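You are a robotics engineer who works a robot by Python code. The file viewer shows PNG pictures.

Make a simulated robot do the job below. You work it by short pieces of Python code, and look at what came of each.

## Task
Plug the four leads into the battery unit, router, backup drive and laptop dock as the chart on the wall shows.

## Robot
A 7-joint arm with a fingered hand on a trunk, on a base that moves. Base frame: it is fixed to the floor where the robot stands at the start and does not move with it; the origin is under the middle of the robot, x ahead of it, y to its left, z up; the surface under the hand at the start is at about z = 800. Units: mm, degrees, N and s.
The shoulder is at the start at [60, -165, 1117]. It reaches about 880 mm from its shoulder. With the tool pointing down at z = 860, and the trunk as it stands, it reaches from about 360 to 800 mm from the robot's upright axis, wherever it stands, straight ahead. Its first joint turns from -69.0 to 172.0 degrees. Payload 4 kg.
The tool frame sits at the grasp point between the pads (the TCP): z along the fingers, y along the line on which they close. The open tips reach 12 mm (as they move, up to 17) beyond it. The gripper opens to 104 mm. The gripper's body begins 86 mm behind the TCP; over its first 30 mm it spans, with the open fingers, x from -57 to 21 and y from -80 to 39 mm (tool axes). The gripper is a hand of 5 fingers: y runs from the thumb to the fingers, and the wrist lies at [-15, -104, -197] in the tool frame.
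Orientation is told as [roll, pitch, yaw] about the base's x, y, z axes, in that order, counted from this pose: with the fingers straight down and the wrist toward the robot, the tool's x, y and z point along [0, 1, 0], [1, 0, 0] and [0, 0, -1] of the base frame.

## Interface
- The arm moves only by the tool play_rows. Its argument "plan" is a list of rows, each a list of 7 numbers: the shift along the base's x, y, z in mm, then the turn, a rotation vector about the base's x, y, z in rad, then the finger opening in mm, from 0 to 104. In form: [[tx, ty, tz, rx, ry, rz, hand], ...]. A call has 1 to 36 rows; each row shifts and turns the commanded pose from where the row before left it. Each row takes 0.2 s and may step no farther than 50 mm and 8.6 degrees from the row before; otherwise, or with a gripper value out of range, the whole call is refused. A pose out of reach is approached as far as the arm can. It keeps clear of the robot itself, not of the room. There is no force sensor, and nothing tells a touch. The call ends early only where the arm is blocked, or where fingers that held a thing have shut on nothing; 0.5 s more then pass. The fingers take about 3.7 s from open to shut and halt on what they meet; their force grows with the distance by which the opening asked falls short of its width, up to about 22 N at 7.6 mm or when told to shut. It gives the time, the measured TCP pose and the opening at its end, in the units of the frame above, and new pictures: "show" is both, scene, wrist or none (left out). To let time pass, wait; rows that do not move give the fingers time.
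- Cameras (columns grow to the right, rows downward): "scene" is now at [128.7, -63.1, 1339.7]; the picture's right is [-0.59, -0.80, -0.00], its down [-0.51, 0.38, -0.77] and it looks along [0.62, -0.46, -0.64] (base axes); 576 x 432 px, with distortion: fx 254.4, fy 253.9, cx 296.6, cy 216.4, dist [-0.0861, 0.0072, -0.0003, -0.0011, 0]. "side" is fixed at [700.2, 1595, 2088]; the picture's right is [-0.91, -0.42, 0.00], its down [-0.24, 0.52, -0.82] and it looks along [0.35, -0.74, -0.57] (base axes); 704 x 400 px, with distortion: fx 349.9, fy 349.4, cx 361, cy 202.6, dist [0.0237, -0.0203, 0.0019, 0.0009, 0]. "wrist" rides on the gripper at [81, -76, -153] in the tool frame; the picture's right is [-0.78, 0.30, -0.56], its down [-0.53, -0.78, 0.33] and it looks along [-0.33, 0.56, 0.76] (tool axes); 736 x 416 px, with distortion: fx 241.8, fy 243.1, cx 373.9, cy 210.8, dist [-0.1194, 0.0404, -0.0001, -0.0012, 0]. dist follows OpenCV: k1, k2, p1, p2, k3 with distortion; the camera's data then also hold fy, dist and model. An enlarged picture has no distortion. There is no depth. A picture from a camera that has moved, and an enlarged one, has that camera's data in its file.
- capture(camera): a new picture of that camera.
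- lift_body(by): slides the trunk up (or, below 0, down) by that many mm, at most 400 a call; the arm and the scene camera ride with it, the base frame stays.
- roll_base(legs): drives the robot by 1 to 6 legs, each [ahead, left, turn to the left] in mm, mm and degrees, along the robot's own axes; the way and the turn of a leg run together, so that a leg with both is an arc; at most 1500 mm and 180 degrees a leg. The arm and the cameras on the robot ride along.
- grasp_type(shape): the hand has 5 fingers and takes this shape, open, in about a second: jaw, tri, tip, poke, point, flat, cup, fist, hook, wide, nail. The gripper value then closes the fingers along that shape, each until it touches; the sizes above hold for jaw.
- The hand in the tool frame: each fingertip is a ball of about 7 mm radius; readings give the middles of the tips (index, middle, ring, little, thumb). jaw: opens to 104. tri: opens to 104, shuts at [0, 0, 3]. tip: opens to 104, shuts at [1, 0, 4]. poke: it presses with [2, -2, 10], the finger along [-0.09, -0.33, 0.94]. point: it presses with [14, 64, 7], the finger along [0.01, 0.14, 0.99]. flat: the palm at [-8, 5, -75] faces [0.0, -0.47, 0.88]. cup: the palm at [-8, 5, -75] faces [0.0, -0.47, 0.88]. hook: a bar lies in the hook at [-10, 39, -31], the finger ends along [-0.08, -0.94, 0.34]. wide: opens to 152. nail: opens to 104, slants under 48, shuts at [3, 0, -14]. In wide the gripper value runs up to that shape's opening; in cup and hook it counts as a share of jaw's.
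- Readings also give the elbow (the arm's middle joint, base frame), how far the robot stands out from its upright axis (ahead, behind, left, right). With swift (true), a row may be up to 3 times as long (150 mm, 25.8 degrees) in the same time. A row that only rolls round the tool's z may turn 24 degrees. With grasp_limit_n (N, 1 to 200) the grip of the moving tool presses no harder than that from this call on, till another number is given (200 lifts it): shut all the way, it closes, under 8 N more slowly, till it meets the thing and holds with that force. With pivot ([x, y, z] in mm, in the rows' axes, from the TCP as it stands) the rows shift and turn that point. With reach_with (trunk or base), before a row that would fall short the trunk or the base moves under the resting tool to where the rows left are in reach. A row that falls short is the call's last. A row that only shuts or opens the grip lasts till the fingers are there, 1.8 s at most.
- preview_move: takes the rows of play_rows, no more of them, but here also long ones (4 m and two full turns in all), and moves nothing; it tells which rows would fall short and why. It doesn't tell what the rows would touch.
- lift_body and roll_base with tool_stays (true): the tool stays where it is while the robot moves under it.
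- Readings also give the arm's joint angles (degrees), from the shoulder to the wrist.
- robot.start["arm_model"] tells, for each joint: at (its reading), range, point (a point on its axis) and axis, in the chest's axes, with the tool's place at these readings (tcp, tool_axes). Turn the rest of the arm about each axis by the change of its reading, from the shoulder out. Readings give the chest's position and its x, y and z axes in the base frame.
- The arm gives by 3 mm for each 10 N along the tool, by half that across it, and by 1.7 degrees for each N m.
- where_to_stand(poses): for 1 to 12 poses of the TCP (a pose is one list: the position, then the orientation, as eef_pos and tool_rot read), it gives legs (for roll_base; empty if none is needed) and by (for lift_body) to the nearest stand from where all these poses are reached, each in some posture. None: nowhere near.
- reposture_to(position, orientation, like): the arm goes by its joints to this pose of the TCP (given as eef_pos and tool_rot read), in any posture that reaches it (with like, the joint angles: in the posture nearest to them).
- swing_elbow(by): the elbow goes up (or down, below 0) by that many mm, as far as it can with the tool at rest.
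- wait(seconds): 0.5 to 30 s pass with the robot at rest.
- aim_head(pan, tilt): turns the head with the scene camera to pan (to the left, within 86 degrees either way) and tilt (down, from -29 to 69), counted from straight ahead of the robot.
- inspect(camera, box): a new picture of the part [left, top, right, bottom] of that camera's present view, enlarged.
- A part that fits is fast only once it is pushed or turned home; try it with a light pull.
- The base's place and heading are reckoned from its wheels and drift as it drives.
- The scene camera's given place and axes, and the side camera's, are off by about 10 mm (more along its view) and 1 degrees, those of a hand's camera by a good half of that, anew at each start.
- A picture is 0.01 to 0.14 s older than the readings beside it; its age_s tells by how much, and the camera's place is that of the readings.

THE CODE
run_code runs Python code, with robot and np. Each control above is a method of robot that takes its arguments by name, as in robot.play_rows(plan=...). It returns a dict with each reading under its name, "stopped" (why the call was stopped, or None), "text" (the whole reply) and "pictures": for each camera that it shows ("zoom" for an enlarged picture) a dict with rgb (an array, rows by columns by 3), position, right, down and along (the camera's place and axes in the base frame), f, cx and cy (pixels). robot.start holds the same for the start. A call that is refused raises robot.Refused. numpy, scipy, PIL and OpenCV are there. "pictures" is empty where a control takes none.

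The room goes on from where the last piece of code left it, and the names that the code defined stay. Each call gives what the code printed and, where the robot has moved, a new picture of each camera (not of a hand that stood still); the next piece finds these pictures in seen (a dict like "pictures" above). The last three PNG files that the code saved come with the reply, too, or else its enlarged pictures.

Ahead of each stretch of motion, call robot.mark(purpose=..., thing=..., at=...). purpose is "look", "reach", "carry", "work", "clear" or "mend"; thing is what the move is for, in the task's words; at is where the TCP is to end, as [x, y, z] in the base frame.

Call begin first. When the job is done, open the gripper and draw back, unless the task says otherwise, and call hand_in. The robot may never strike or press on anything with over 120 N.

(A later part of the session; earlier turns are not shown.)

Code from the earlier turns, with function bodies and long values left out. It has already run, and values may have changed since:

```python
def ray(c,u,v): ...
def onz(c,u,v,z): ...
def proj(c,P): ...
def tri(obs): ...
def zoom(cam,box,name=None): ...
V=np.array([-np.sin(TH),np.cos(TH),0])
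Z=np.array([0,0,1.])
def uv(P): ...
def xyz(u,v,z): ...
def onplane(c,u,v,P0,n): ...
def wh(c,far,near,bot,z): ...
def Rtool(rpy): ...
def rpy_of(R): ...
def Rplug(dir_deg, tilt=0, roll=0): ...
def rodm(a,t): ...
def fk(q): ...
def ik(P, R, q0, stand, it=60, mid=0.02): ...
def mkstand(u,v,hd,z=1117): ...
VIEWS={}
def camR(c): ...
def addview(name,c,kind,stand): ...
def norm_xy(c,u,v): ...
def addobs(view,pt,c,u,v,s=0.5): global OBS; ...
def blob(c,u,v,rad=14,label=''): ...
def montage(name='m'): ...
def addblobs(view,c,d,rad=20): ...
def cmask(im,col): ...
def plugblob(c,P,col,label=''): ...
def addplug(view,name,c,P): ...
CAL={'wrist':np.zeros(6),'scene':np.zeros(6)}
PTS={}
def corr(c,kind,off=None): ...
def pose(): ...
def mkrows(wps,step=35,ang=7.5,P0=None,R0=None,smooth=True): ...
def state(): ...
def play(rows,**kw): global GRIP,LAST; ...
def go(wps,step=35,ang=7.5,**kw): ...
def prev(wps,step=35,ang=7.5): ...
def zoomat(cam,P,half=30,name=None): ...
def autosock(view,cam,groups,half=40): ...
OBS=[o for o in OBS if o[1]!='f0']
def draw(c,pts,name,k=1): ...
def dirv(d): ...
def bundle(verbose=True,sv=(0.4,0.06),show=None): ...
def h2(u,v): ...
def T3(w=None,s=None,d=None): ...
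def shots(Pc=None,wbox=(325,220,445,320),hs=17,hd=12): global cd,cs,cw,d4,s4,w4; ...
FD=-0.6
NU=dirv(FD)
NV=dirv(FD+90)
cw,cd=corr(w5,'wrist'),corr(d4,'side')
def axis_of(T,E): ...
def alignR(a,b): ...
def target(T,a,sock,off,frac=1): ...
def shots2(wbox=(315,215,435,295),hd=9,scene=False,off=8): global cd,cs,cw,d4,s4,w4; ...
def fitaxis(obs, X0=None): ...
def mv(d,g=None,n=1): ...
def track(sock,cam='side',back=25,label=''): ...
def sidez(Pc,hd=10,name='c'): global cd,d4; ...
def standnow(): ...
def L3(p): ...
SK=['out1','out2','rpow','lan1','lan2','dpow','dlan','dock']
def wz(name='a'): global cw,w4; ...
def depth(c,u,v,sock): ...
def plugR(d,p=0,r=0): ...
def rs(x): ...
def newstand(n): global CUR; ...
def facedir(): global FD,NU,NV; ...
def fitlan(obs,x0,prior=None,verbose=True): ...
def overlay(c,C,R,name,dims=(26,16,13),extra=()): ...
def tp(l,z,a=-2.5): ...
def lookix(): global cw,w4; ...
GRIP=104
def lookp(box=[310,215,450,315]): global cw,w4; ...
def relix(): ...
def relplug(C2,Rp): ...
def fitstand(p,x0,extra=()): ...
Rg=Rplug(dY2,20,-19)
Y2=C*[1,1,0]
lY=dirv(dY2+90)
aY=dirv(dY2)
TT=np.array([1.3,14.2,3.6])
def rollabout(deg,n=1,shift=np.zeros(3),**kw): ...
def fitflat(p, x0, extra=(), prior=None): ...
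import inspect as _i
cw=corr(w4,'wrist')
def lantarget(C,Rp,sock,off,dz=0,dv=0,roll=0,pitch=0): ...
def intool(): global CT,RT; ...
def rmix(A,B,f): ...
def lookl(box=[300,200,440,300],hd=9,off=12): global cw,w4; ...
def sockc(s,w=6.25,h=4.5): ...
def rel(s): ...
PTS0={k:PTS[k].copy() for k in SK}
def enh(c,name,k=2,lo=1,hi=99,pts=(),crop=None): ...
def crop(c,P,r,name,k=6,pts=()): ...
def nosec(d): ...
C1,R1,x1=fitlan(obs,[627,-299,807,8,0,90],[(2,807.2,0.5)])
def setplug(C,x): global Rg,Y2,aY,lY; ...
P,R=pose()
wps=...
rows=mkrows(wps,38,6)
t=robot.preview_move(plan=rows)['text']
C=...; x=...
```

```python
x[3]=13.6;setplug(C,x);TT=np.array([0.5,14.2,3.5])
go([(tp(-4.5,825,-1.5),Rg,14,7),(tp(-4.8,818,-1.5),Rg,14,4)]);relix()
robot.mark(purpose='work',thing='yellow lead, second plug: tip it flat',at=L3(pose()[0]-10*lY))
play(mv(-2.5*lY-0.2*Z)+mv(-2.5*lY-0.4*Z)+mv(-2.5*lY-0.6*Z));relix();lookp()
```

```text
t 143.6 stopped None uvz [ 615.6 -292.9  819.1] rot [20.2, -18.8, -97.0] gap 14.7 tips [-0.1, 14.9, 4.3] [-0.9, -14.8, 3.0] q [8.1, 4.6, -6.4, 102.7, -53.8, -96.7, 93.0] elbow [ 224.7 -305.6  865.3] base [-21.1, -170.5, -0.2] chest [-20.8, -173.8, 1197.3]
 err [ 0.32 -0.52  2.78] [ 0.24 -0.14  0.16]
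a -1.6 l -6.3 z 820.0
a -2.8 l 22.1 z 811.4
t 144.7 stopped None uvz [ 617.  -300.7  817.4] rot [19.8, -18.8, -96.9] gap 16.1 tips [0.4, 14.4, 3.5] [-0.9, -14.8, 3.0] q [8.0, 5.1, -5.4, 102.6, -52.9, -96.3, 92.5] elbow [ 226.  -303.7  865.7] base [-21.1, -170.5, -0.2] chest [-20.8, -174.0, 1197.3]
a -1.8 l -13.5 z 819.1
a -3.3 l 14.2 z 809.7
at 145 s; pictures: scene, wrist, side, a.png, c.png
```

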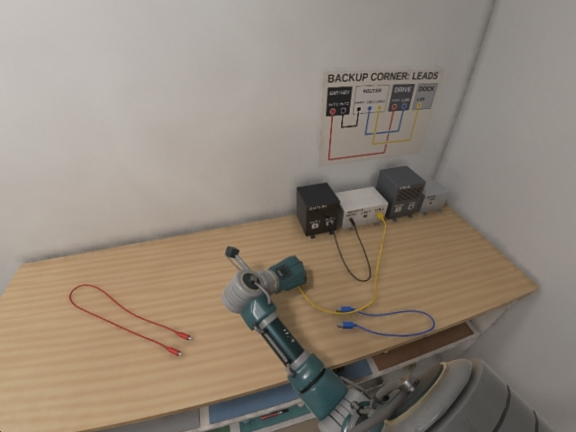

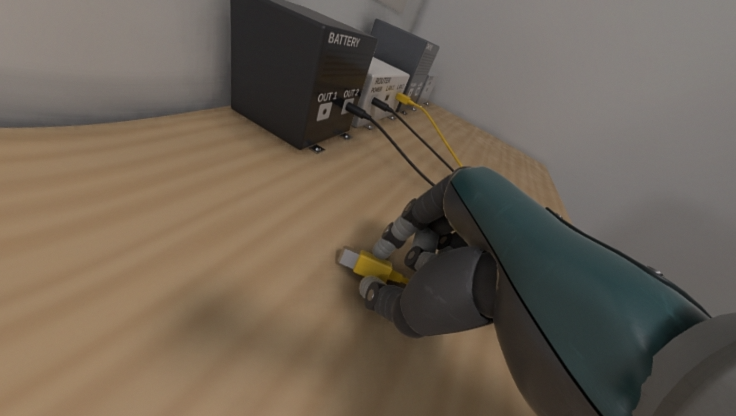

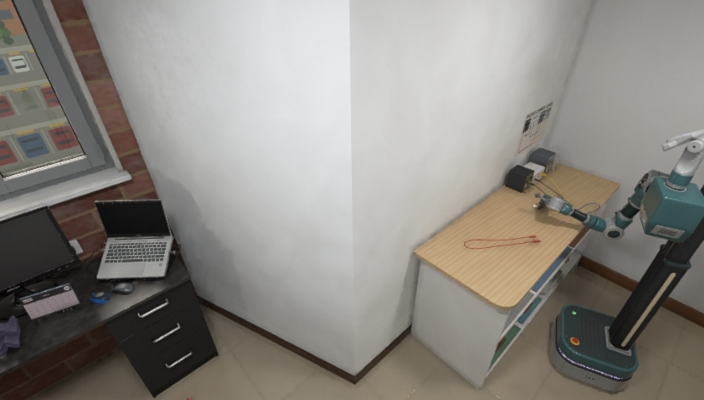

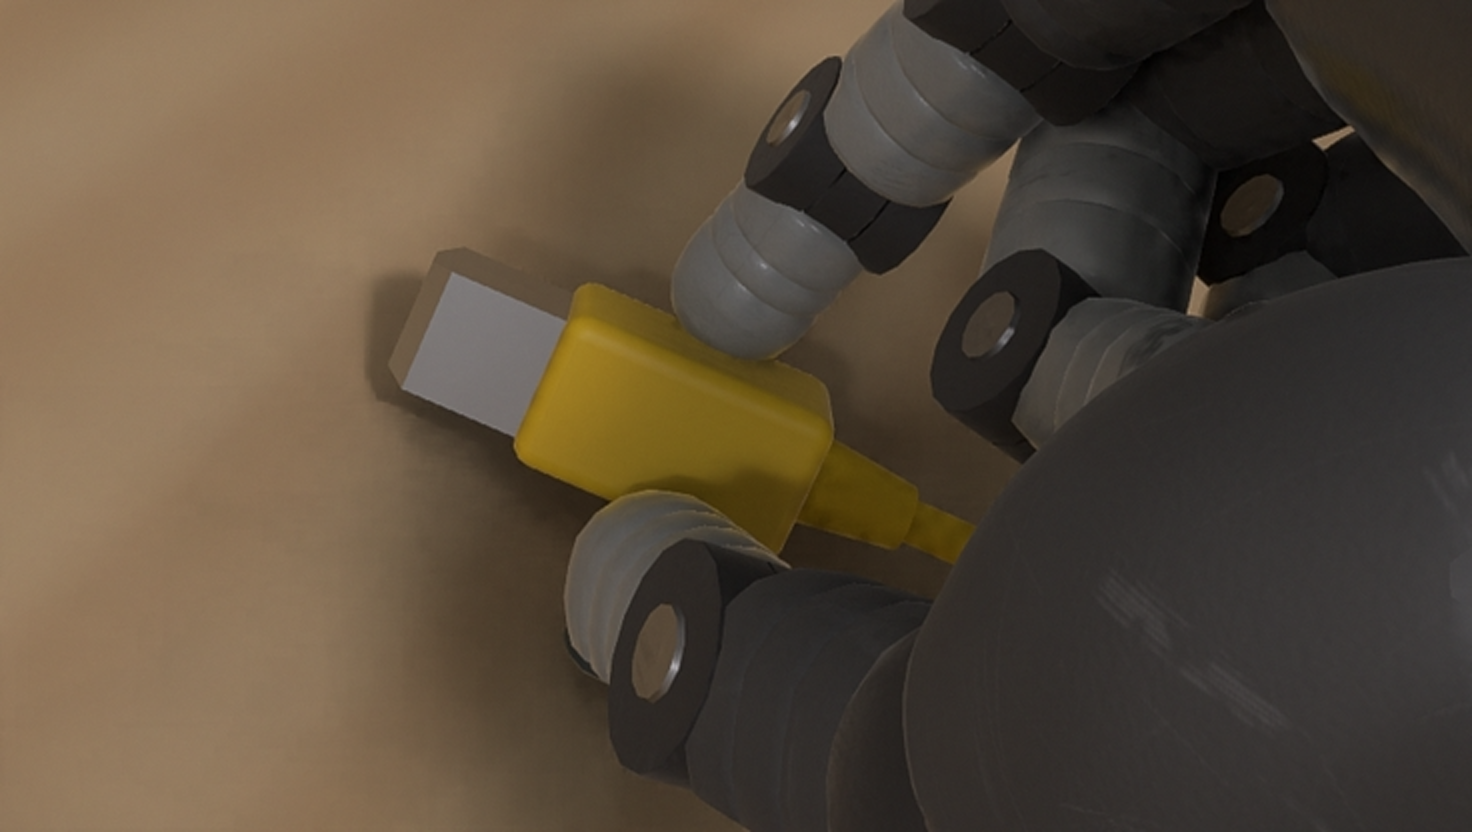

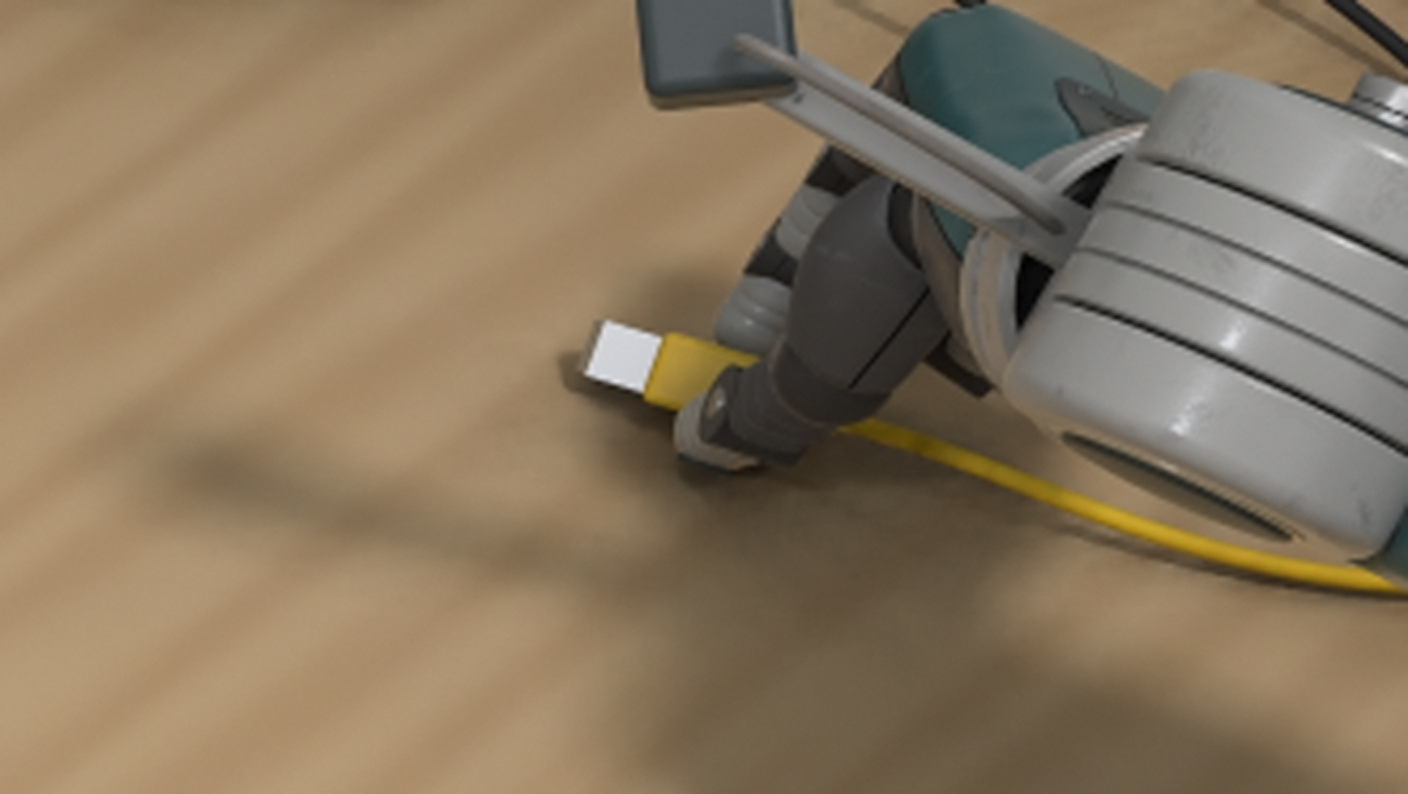

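```python
C,Rp,x=fitflat([(452,273),(402,388),(567,322),(514,436),None,(910,516),(433,262),(388,362)],[621,-306,809,14,0,-55],extra=[(cw,(23.8,-5.85,-4.1),466,247,3),(cd,(23.8,-5.85,4.1),606,320,3),(cd,(23.8,5.85,4.1),584,374,3)]);relplug(C,Rp)
```

```text
centre [ 621.4 -305.2  810.1] dir,pitch,roll [ 12.7  -1.  -63.2] sd [0.1 0.5 0.7 0.9 1.  1.8] res [-0.5  0.7  0.7 -0.4 -1.1 -0.  -0.2 -0.5 -0.4  0.2  0.1 -1.9 -0.5  1.9
  0.2 -0.6  0.9  0.1  2.   0.2]
plug l -4.3 index [ -1.6 -12.2  -4.2] thumb [-3.4  8.7 16.2]
at 145 s; pictures: none, as the robot has not moved
```

```python
P,R=pose();pv=R@np.array([0,-14.5,2.8])
rr=lambda deg,n,shift:[[*L3(shift/n),*L3(aY*np.radians(deg/n)),float(GRIP)]]*n
play(mv(-3*lY-1.2*Z)+rr(9,3,-1*lY),pivot=L3(pv));relix();lookp()
```

```text
t 146.0 stopped None uvz [ 619.2 -306.8  814.5] rot [20.0, -10.1, -96.9] gap 14.7 tips [-0.5, 15.2, 3.7] [-0.1, -13.9, 3.5] q [8.1, 6.1, -1.4, 105.6, -43.3, -97.0, 91.1] elbow [ 226.5 -311.2  864.4] base [-21.1, -170.5, -0.2] chest [-20.7, -174.4, 1197.4]
a -1.9 l -20.9 z 813.6
a -1.6 l 7.8 z 808.8
at 146 s; pictures: scene, wrist, side, a.png, c.png
```

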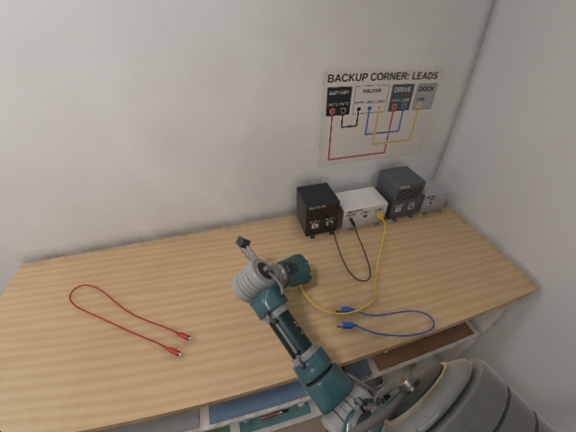

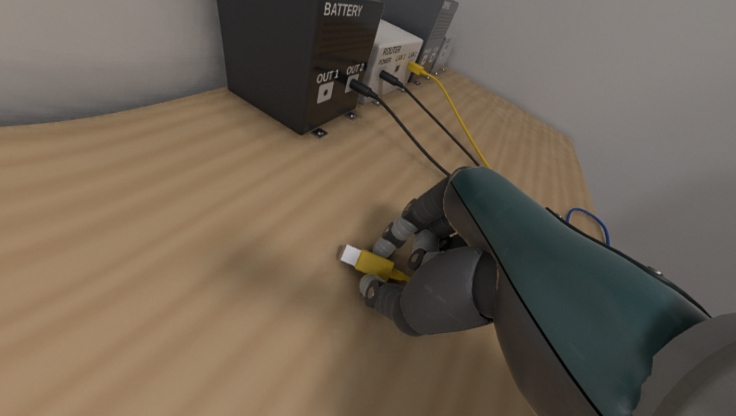

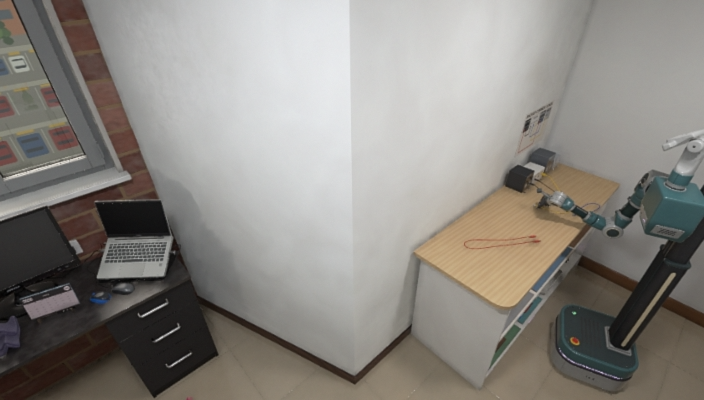

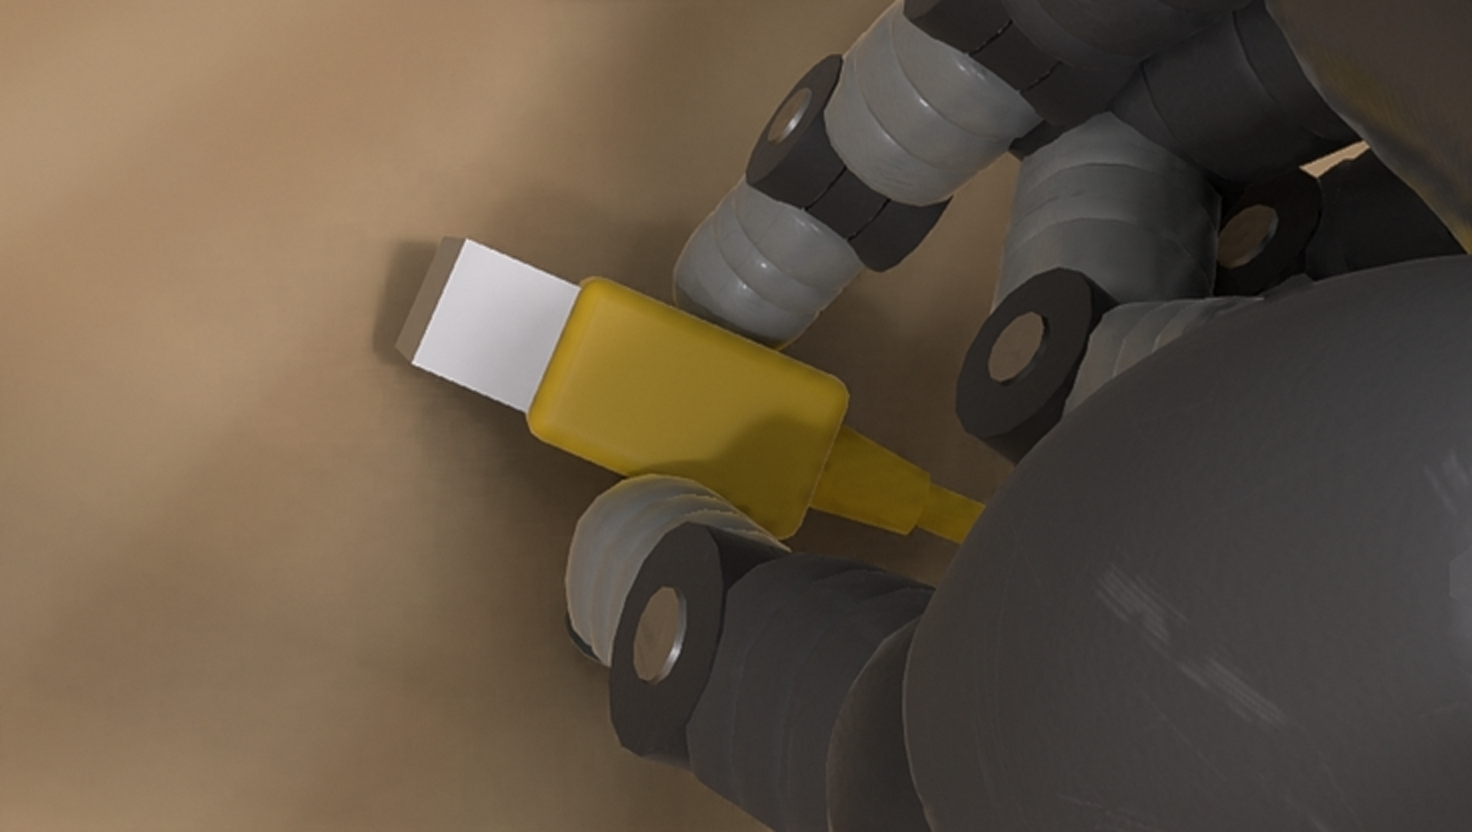

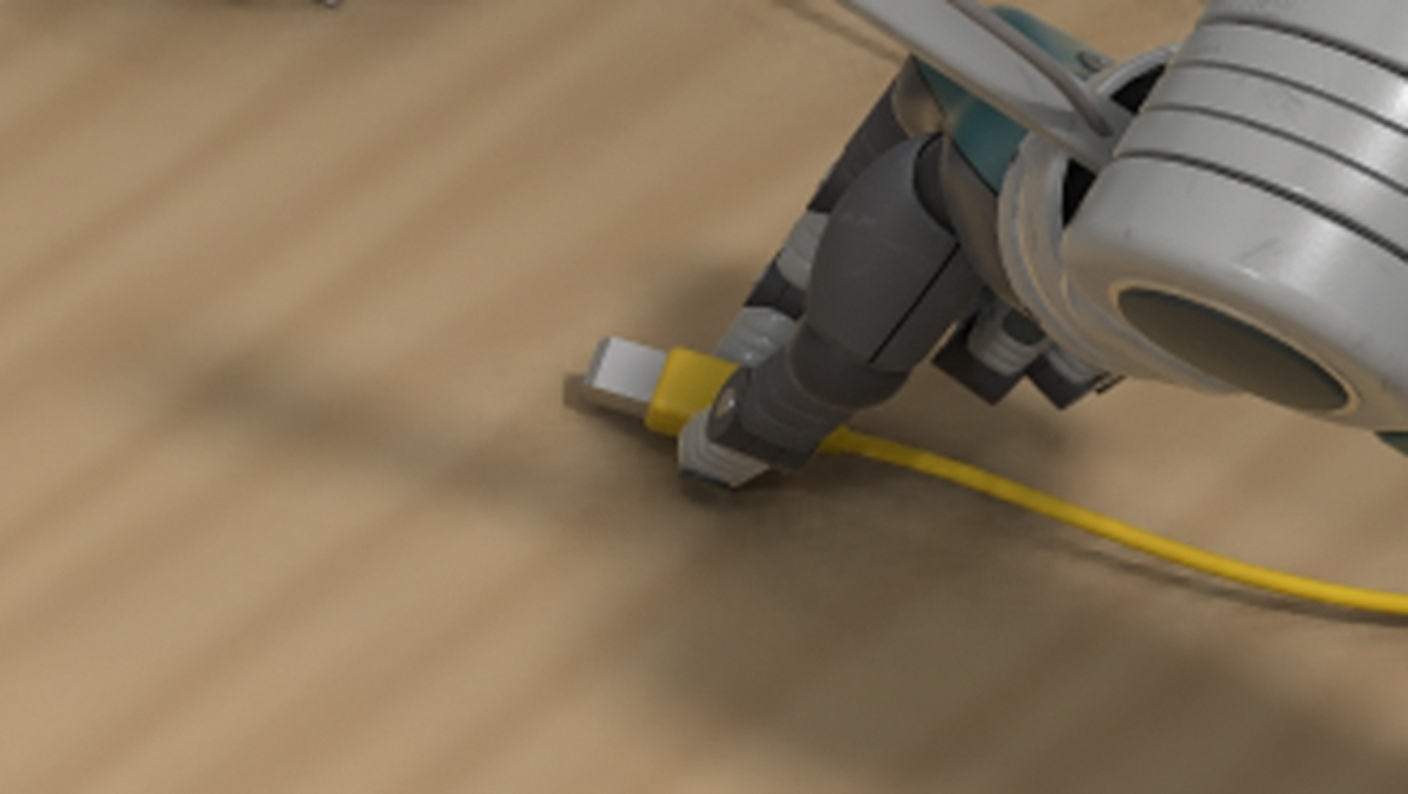

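```python
P,R=pose();pv=R@np.array([0,-14,3])
play(rr(10,3,-1.0*Z)+mv(-1.3*Z),pivot=L3(pv));relix()
play(mv(0*Z,0)+mv(0*Z,0),grasp_limit_n=8);relix();lookp()
```

```text
t 147.4 stopped None uvz [ 619.9 -307.2  811.2] rot [20.0, 0.0, -97.0] gap 15.0 tips [1.1, 12.9, 4.0] [1.8, -11.7, 1.8] q [8.6, 8.1, 2.6, 107.7, -31.2, -99.0, 90.9] elbow [ 234.9 -323.4  868. ] base [-21.1, -170.5, -0.2] chest [-22.2, -174.4, 1197.2]
a 0.3 l -18.7 z 807.8
a 0.2 l 5.9 z 810.1
t 148.1 stopped None uvz [ 620.  -307.1  811.1] rot [20.0, 0.0, -97.0] gap 15.7 tips [1.1, 12.9, 4.0] [1.8, -11.7, 1.8] q [8.6, 8.1, 2.7, 107.7, -31.2, -99.0, 90.9] elbow [ 234.9 -323.4  868. ] base [-21.1, -170.5, -0.2] chest [-22.1, -174.3, 1197.1]
a 0.4 l -18.6 z 807.7
a 0.2 l 6.0 z 810.0
at 148 s; pictures: scene, wrist, side, a.png, c.png
```

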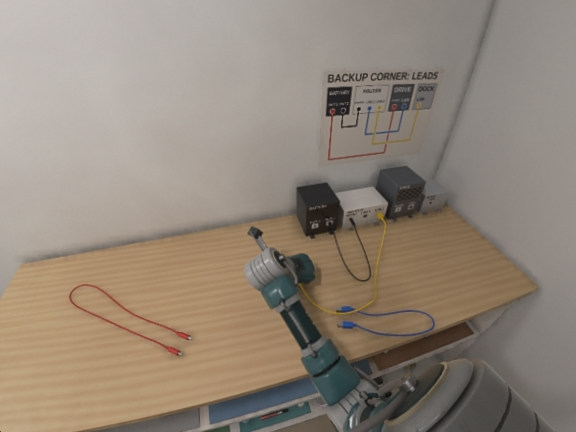

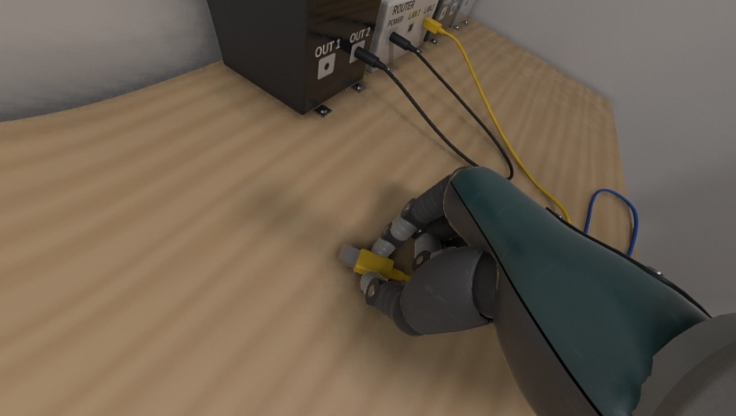

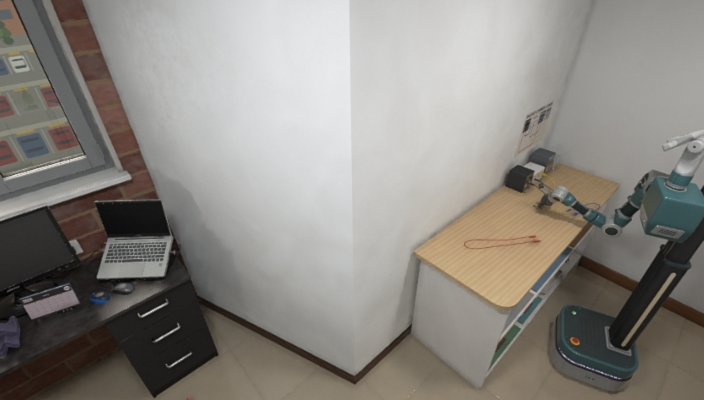

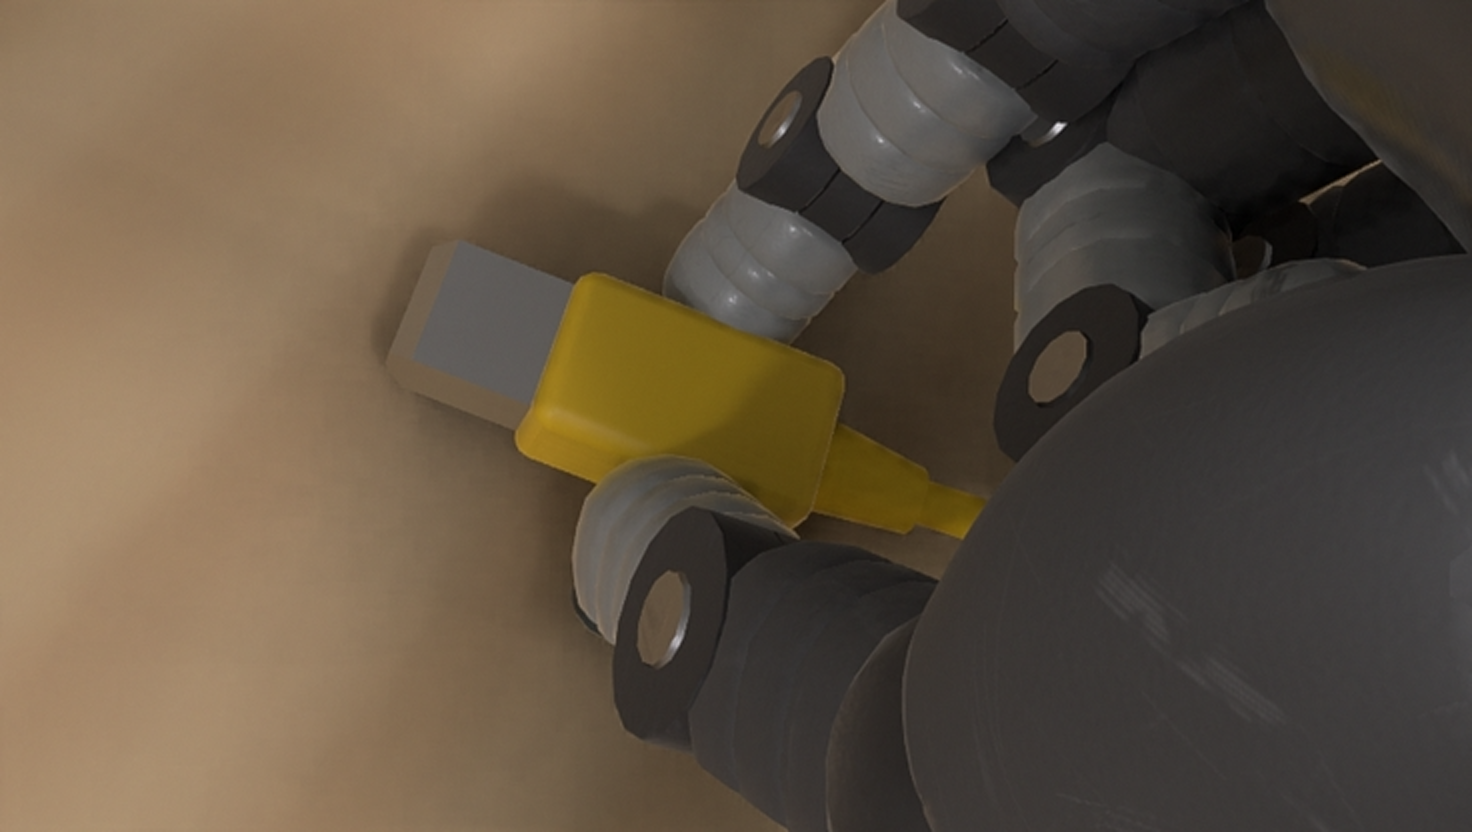

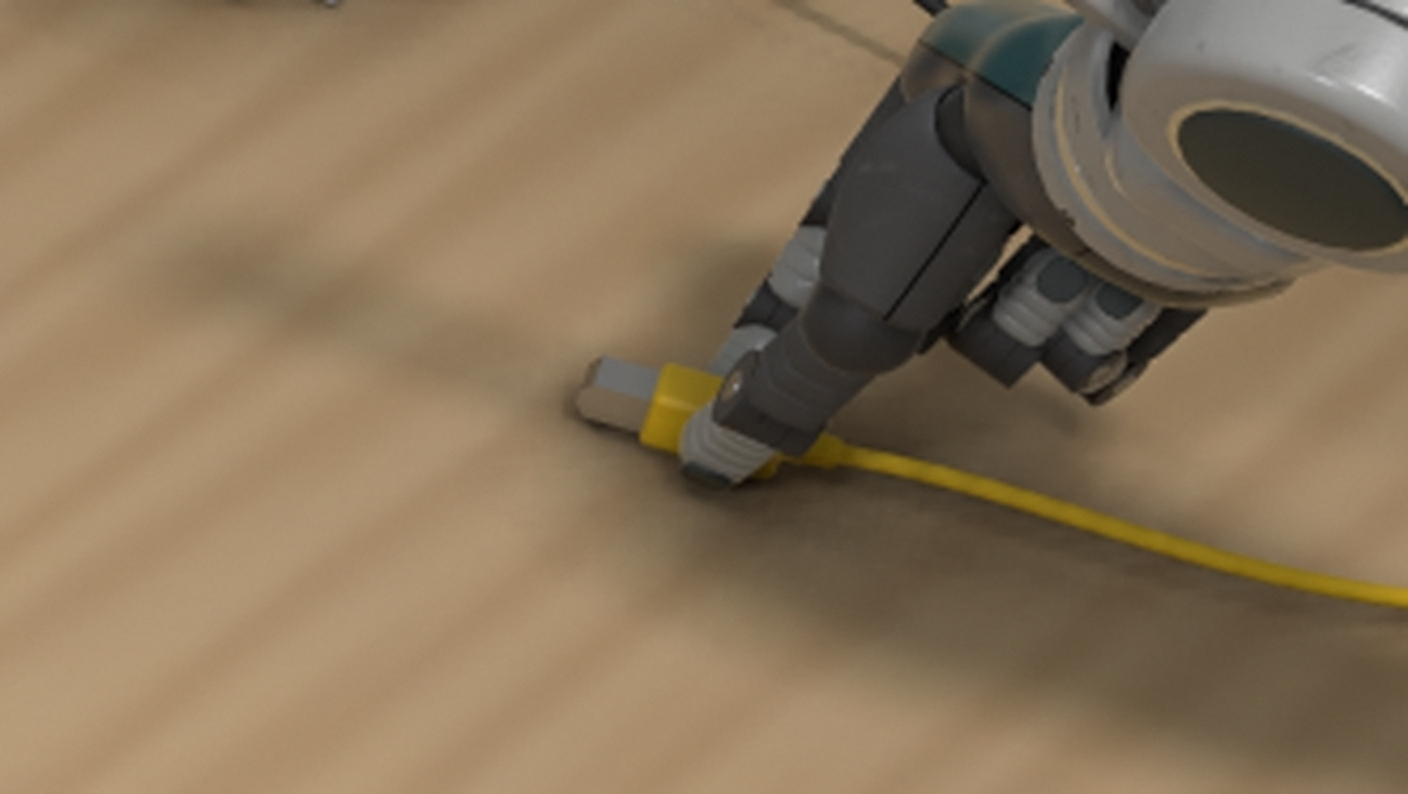

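```python
robot.mark(purpose='carry',thing='yellow lead, second plug, to dock LAN',at=L3(PTS['dock']-42*NU+4*Z))
play(mv(4*Z)+mv(8*Z)+mv(8*Z)+mv(14*Z-3*V)+mv(22*Z-10*V)+mv(25*Z-20*V)+mv(22*Z-28*V)+mv(15*Z-30*V)+mv(8*Z-22*V)+mv(2*Z-10*V),grasp_limit_n=12)
lookl([310,215,450,315],9,0)
```

```text
t 151.3 stopped None uvz [ 618.9 -428.7  935.1] rot [19.8, 0.1, -97.0] gap 15.8 tips [0.6, 12.9, 2.7] [-0.4, -12.9, 1.9] q [16.2, 14.8, 22.3, 118.8, -24.2, -108.6, 65.5] elbow [ 287.9 -350.1  888.1] base [-21.1, -170.5, -0.2] chest [-21.3, -175.8, 1197.5]
at 151 s; pictures: scene, wrist, side, a.png, c.png
```

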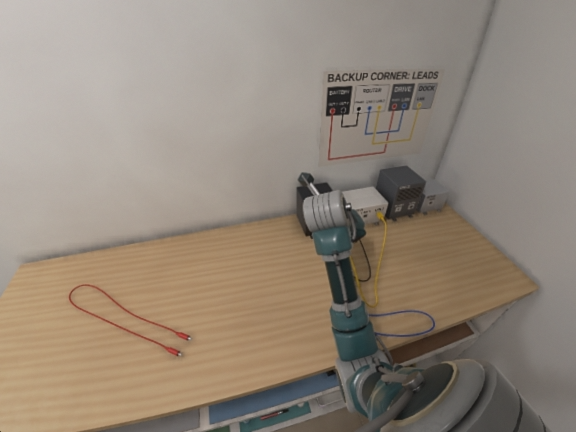

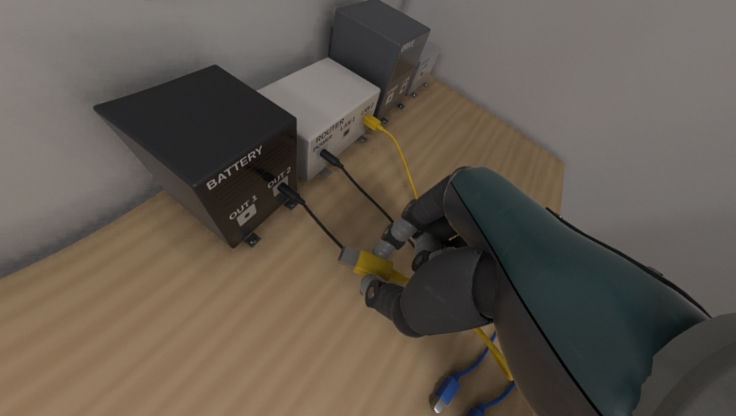

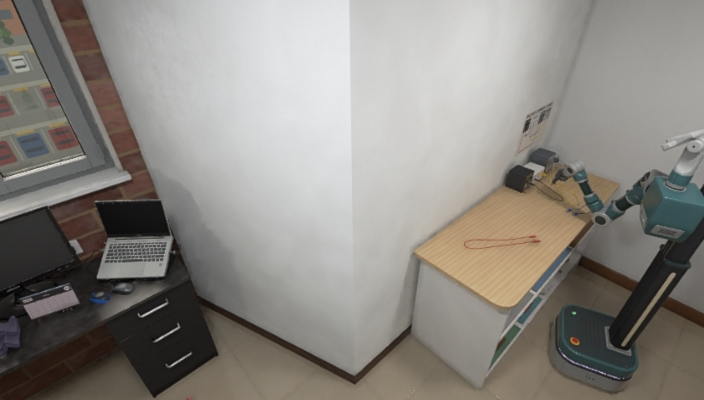

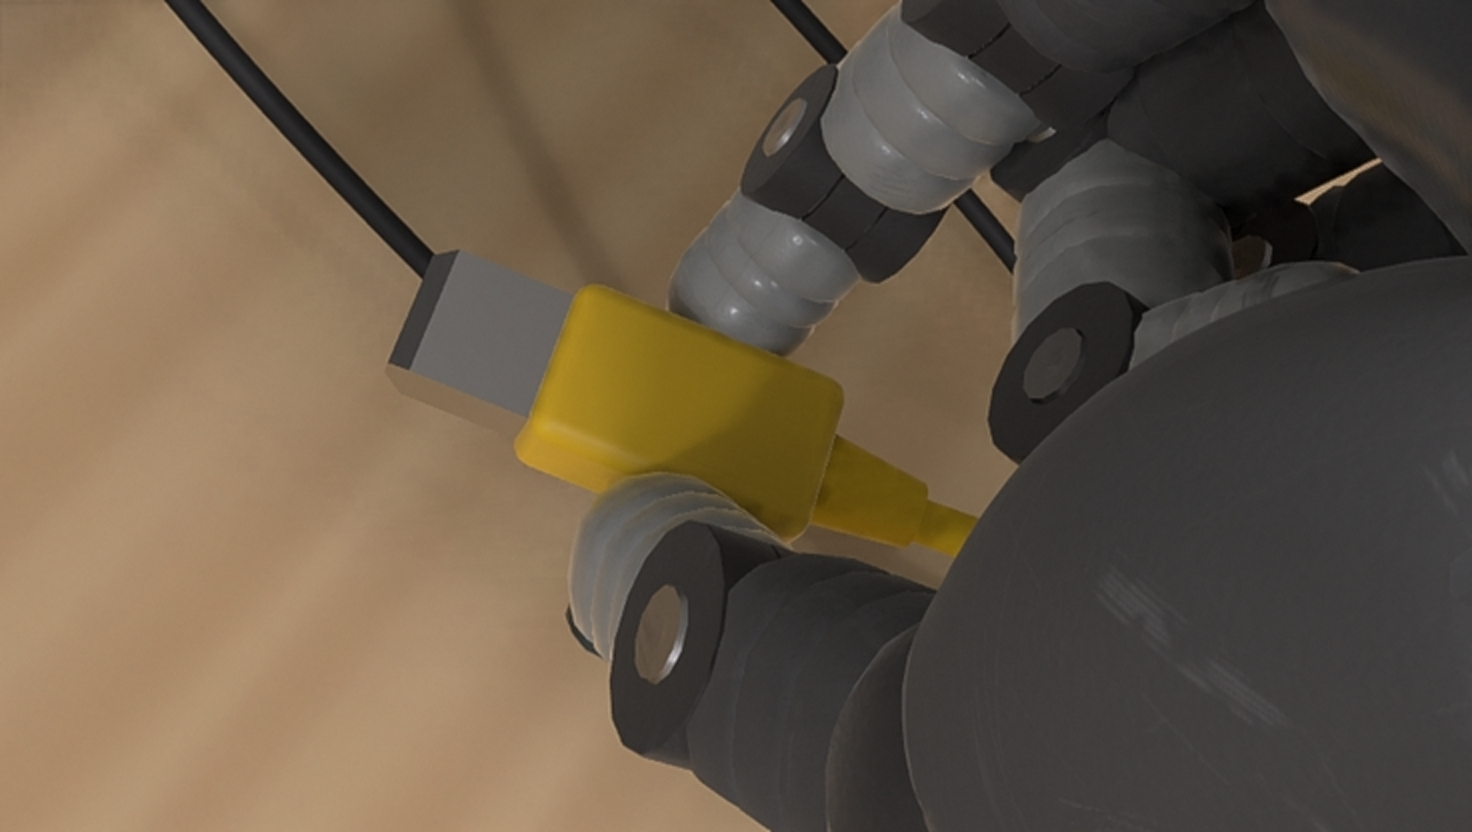

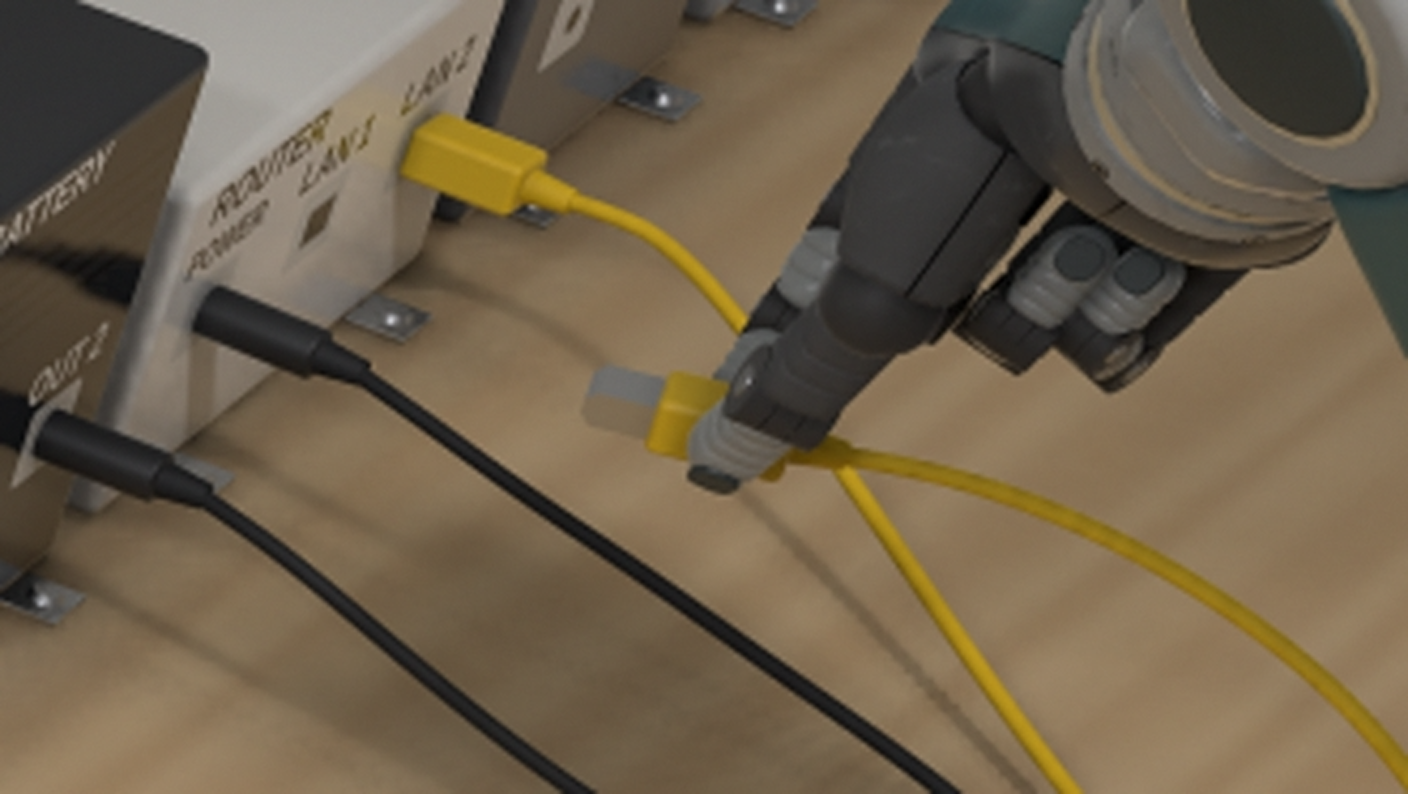

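```python
C,Rp,x=fitflat([(459,250),(410,369),(575,295),(527,416),(401,392),(920,514),(433,255),(388,363)],[620,-430,931,14,0,0],extra=[(cd,(-23.6,0,0),850,455,3),(cd,(26,5.85,0),585,407,3)]);intool()
d=-210*V
LAST=robot.roll_base(legs=[[float(d[0]),float(d[1]),0]]);state()
z=zoomat('side',xyz(560,-600,850),30);draw(z,[],'c',2)
```

```text
centre [ 622.3 -430.2  928.7] dir,pitch,roll [14.8 -1.  -2.3] sd [0.1 0.2 0.5 0.5 0.9 1.8] res [ 0.3 -0.3  0.4 -0.2 -0.7 -0.3  0.1 -0.4  0.1  1.1 -0.1  0.1  0.2 -1.9
 -1.2  1.4  1.3  0.5 -0.3  0.3]
in tool [0.6 2.2 7.1] [-20.8  -1.1 177.6]
index [ -1.8 -10.8   3.6] thumb [-2.5 15.   5.1]
t 153.7 stopped None uvz [ 620.4 -641.7  935.1] rot [19.8, 0.2, -97.1] gap 15.8 tips [0.6, 12.9, 2.7] [-0.4, -12.9, 1.9] q [16.3, 14.8, 22.3, 118.8, -24.2, -108.6, 65.5] elbow [ 288.3 -562.6  889. ] base [-94.9, -369.9, 0.1] chest [-96.8, -374.6, 1196.6]
at 154 s; pictures: scene, wrist, side, c.png
```

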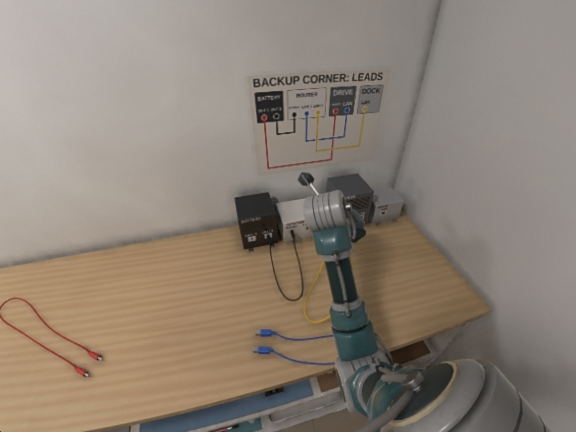

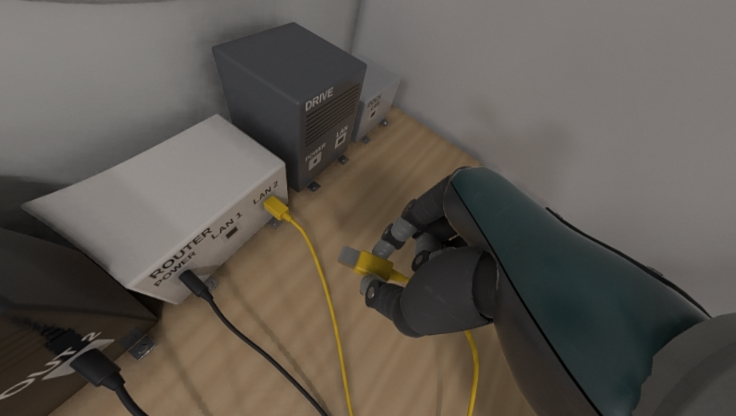

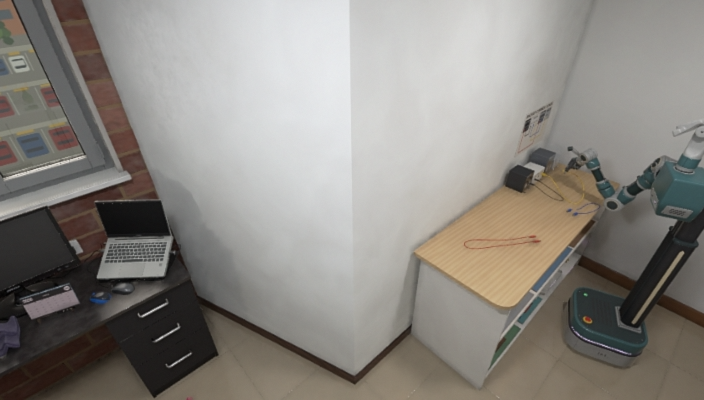

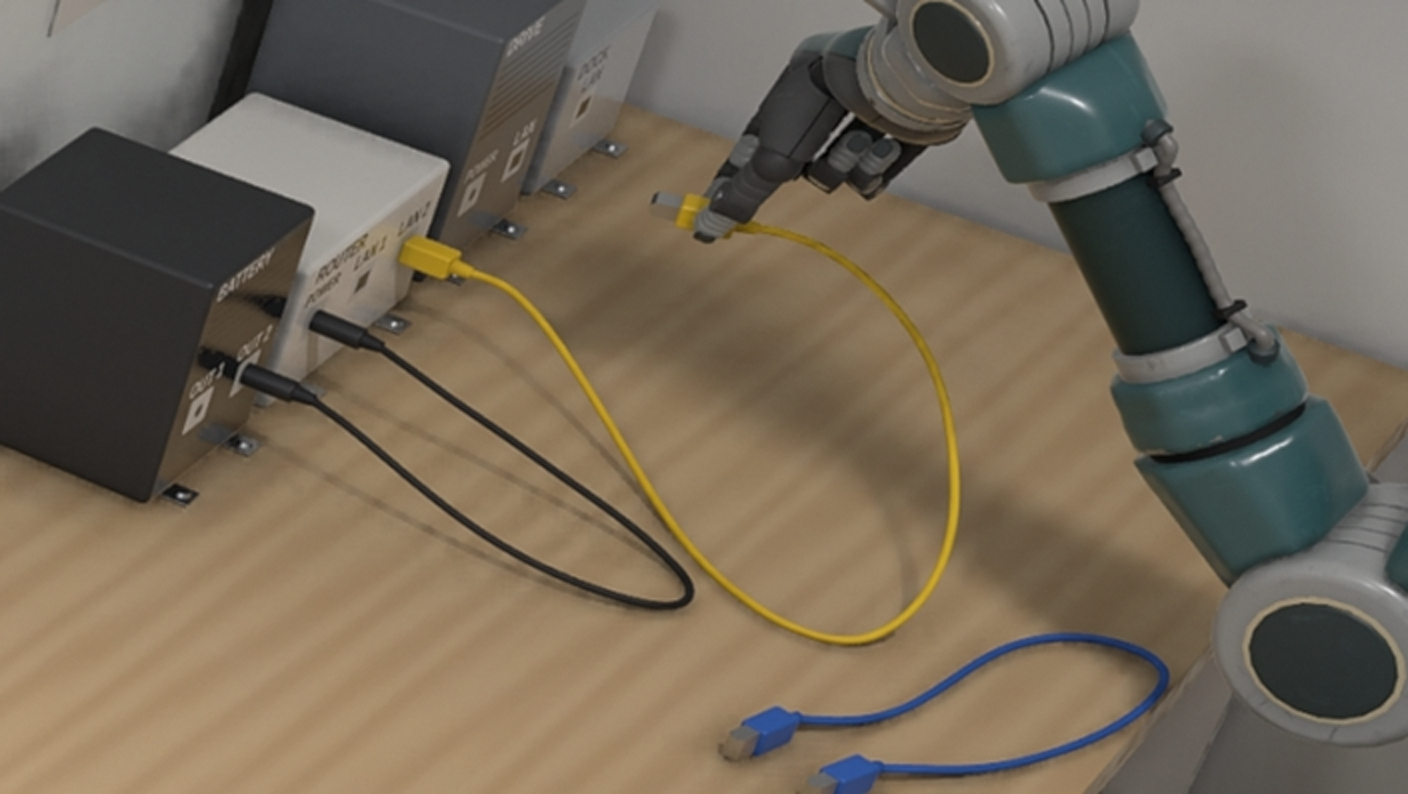

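```python
PTS['lan2']=PTS0['lan2'].copy()
print(list(VIEWS), {k:np.round(v,2).tolist() for k,v in CAL.items()})
newstand(3)
addview('S3',seen['scene'],'scene',3);addview('W3a',seen['wrist'],'wrist',3)
autosock('S3','scene',[['out1'],['dock']],20);autosock('W3a','wrist',[['lan1'],['dpow','dlan'],['dock']],30)
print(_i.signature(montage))
bundle(False,show=SK)
```

```text
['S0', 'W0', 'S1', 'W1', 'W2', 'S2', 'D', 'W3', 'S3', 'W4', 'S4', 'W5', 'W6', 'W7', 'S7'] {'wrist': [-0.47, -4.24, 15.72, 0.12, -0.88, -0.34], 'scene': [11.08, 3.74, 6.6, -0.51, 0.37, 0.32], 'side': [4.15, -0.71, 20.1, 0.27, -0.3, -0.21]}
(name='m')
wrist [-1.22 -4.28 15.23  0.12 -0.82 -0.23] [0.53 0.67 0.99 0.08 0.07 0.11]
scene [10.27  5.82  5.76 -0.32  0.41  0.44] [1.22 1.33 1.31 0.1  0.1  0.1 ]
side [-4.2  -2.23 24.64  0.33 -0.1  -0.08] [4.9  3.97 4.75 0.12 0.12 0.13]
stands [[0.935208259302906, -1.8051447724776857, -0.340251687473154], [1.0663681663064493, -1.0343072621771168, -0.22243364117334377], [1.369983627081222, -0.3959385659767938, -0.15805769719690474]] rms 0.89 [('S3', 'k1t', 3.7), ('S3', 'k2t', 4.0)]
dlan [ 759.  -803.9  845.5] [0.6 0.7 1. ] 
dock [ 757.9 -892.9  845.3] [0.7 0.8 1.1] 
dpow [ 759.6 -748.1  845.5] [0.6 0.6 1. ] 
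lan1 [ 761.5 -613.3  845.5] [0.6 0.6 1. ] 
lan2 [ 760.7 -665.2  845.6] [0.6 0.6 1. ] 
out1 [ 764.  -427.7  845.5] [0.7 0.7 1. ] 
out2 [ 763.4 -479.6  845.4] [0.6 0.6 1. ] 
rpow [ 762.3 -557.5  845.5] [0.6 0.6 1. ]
at 154 s; pictures: 408_zoom.png, 409_zoom.png, 410_zoom.png
```

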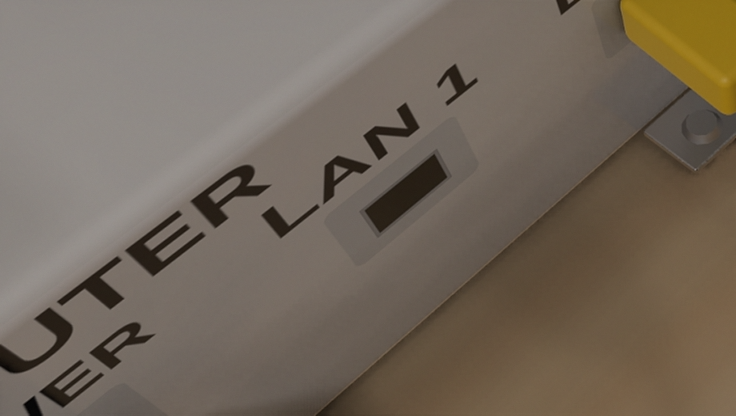

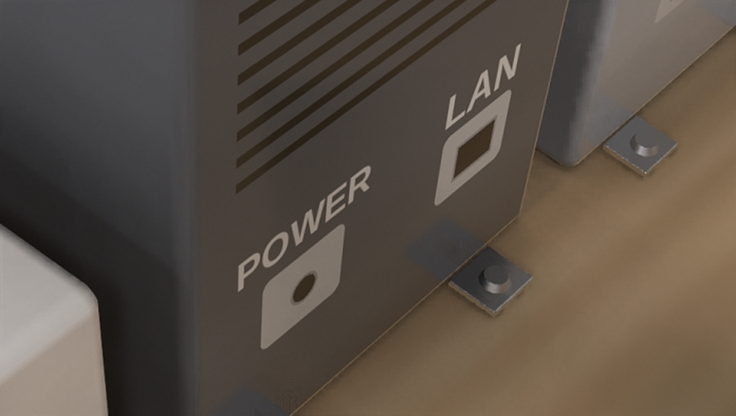

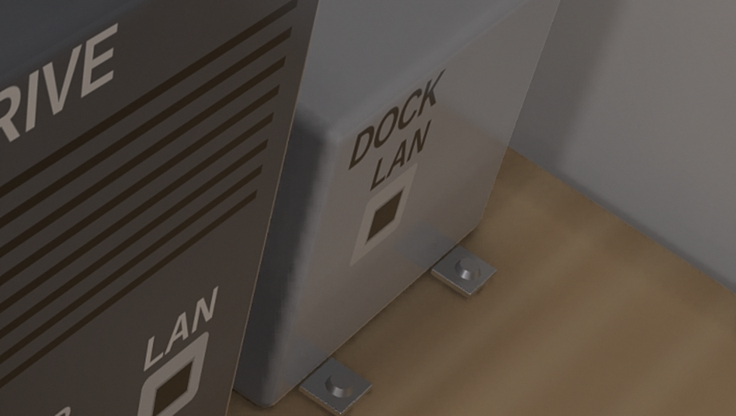

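```python
idx=[i for i,o in enumerate(OBS) if o[0]=='S3'];print([OBS[i][1] for i in idx])
for i in reversed(idx[:-2]):del OBS[i]
bundle(False,show=SK); facedir(); print(FD)
montage()
```

```text
['k1t', 'k2t', 'f3', 't3', 'out1', 'dock']
wrist [-1.17 -4.09 15.28  0.15 -0.82 -0.25] [0.53 0.66 0.99 0.08 0.07 0.11]
scene [ 9.96  4.24  5.71 -0.44  0.43  0.38] [1.23 1.33 1.31 0.1  0.1  0.1 ]
side [-2.99 -2.67 22.95  0.34 -0.13 -0.02] [4.88 3.98 4.78 0.12 0.12 0.14]
stands [[0.4935963676145756, -0.8830370844534225, -0.378644755779021], [0.9747607683552295, -0.2865141435666374, -0.26084169017422093], [1.213514180921142, 0.03719015164023801, -0.18931373571436025]] rms 0.65 []
dlan [ 758.5 -803.9  845.4] [0.6 0.7 1. ] 
dock [ 757.5 -892.8  845.2] [0.7 0.8 1.1] 
dpow [ 759.2 -748.   845.4] [0.6 0.6 1. ] 
lan1 [ 761.  -613.1  845.4] [0.6 0.6 1. ] 
lan2 [ 760.2 -665.   845.5] [0.6 0.6 1. ] 
out1 [ 763.4 -427.5  845.4] [0.7 0.7 1. ] 
out2 [ 762.8 -479.4  845.3] [0.6 0.6 1. ] 
rpow [ 761.7 -557.3  845.4] [0.6 0.6 1. ] 
FD -0.75
-0.7457242586505892
at 154 s; pictures: m.png
```

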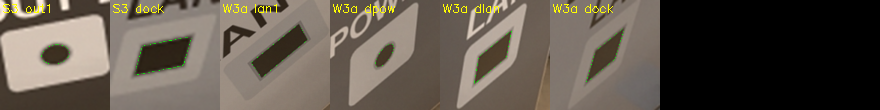

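```python
PTS0={k:PTS[k].copy() for k in SK}
lookl([310,215,450,315],9,0)
```

```text
at 154 s; pictures: a.png, c.png
```

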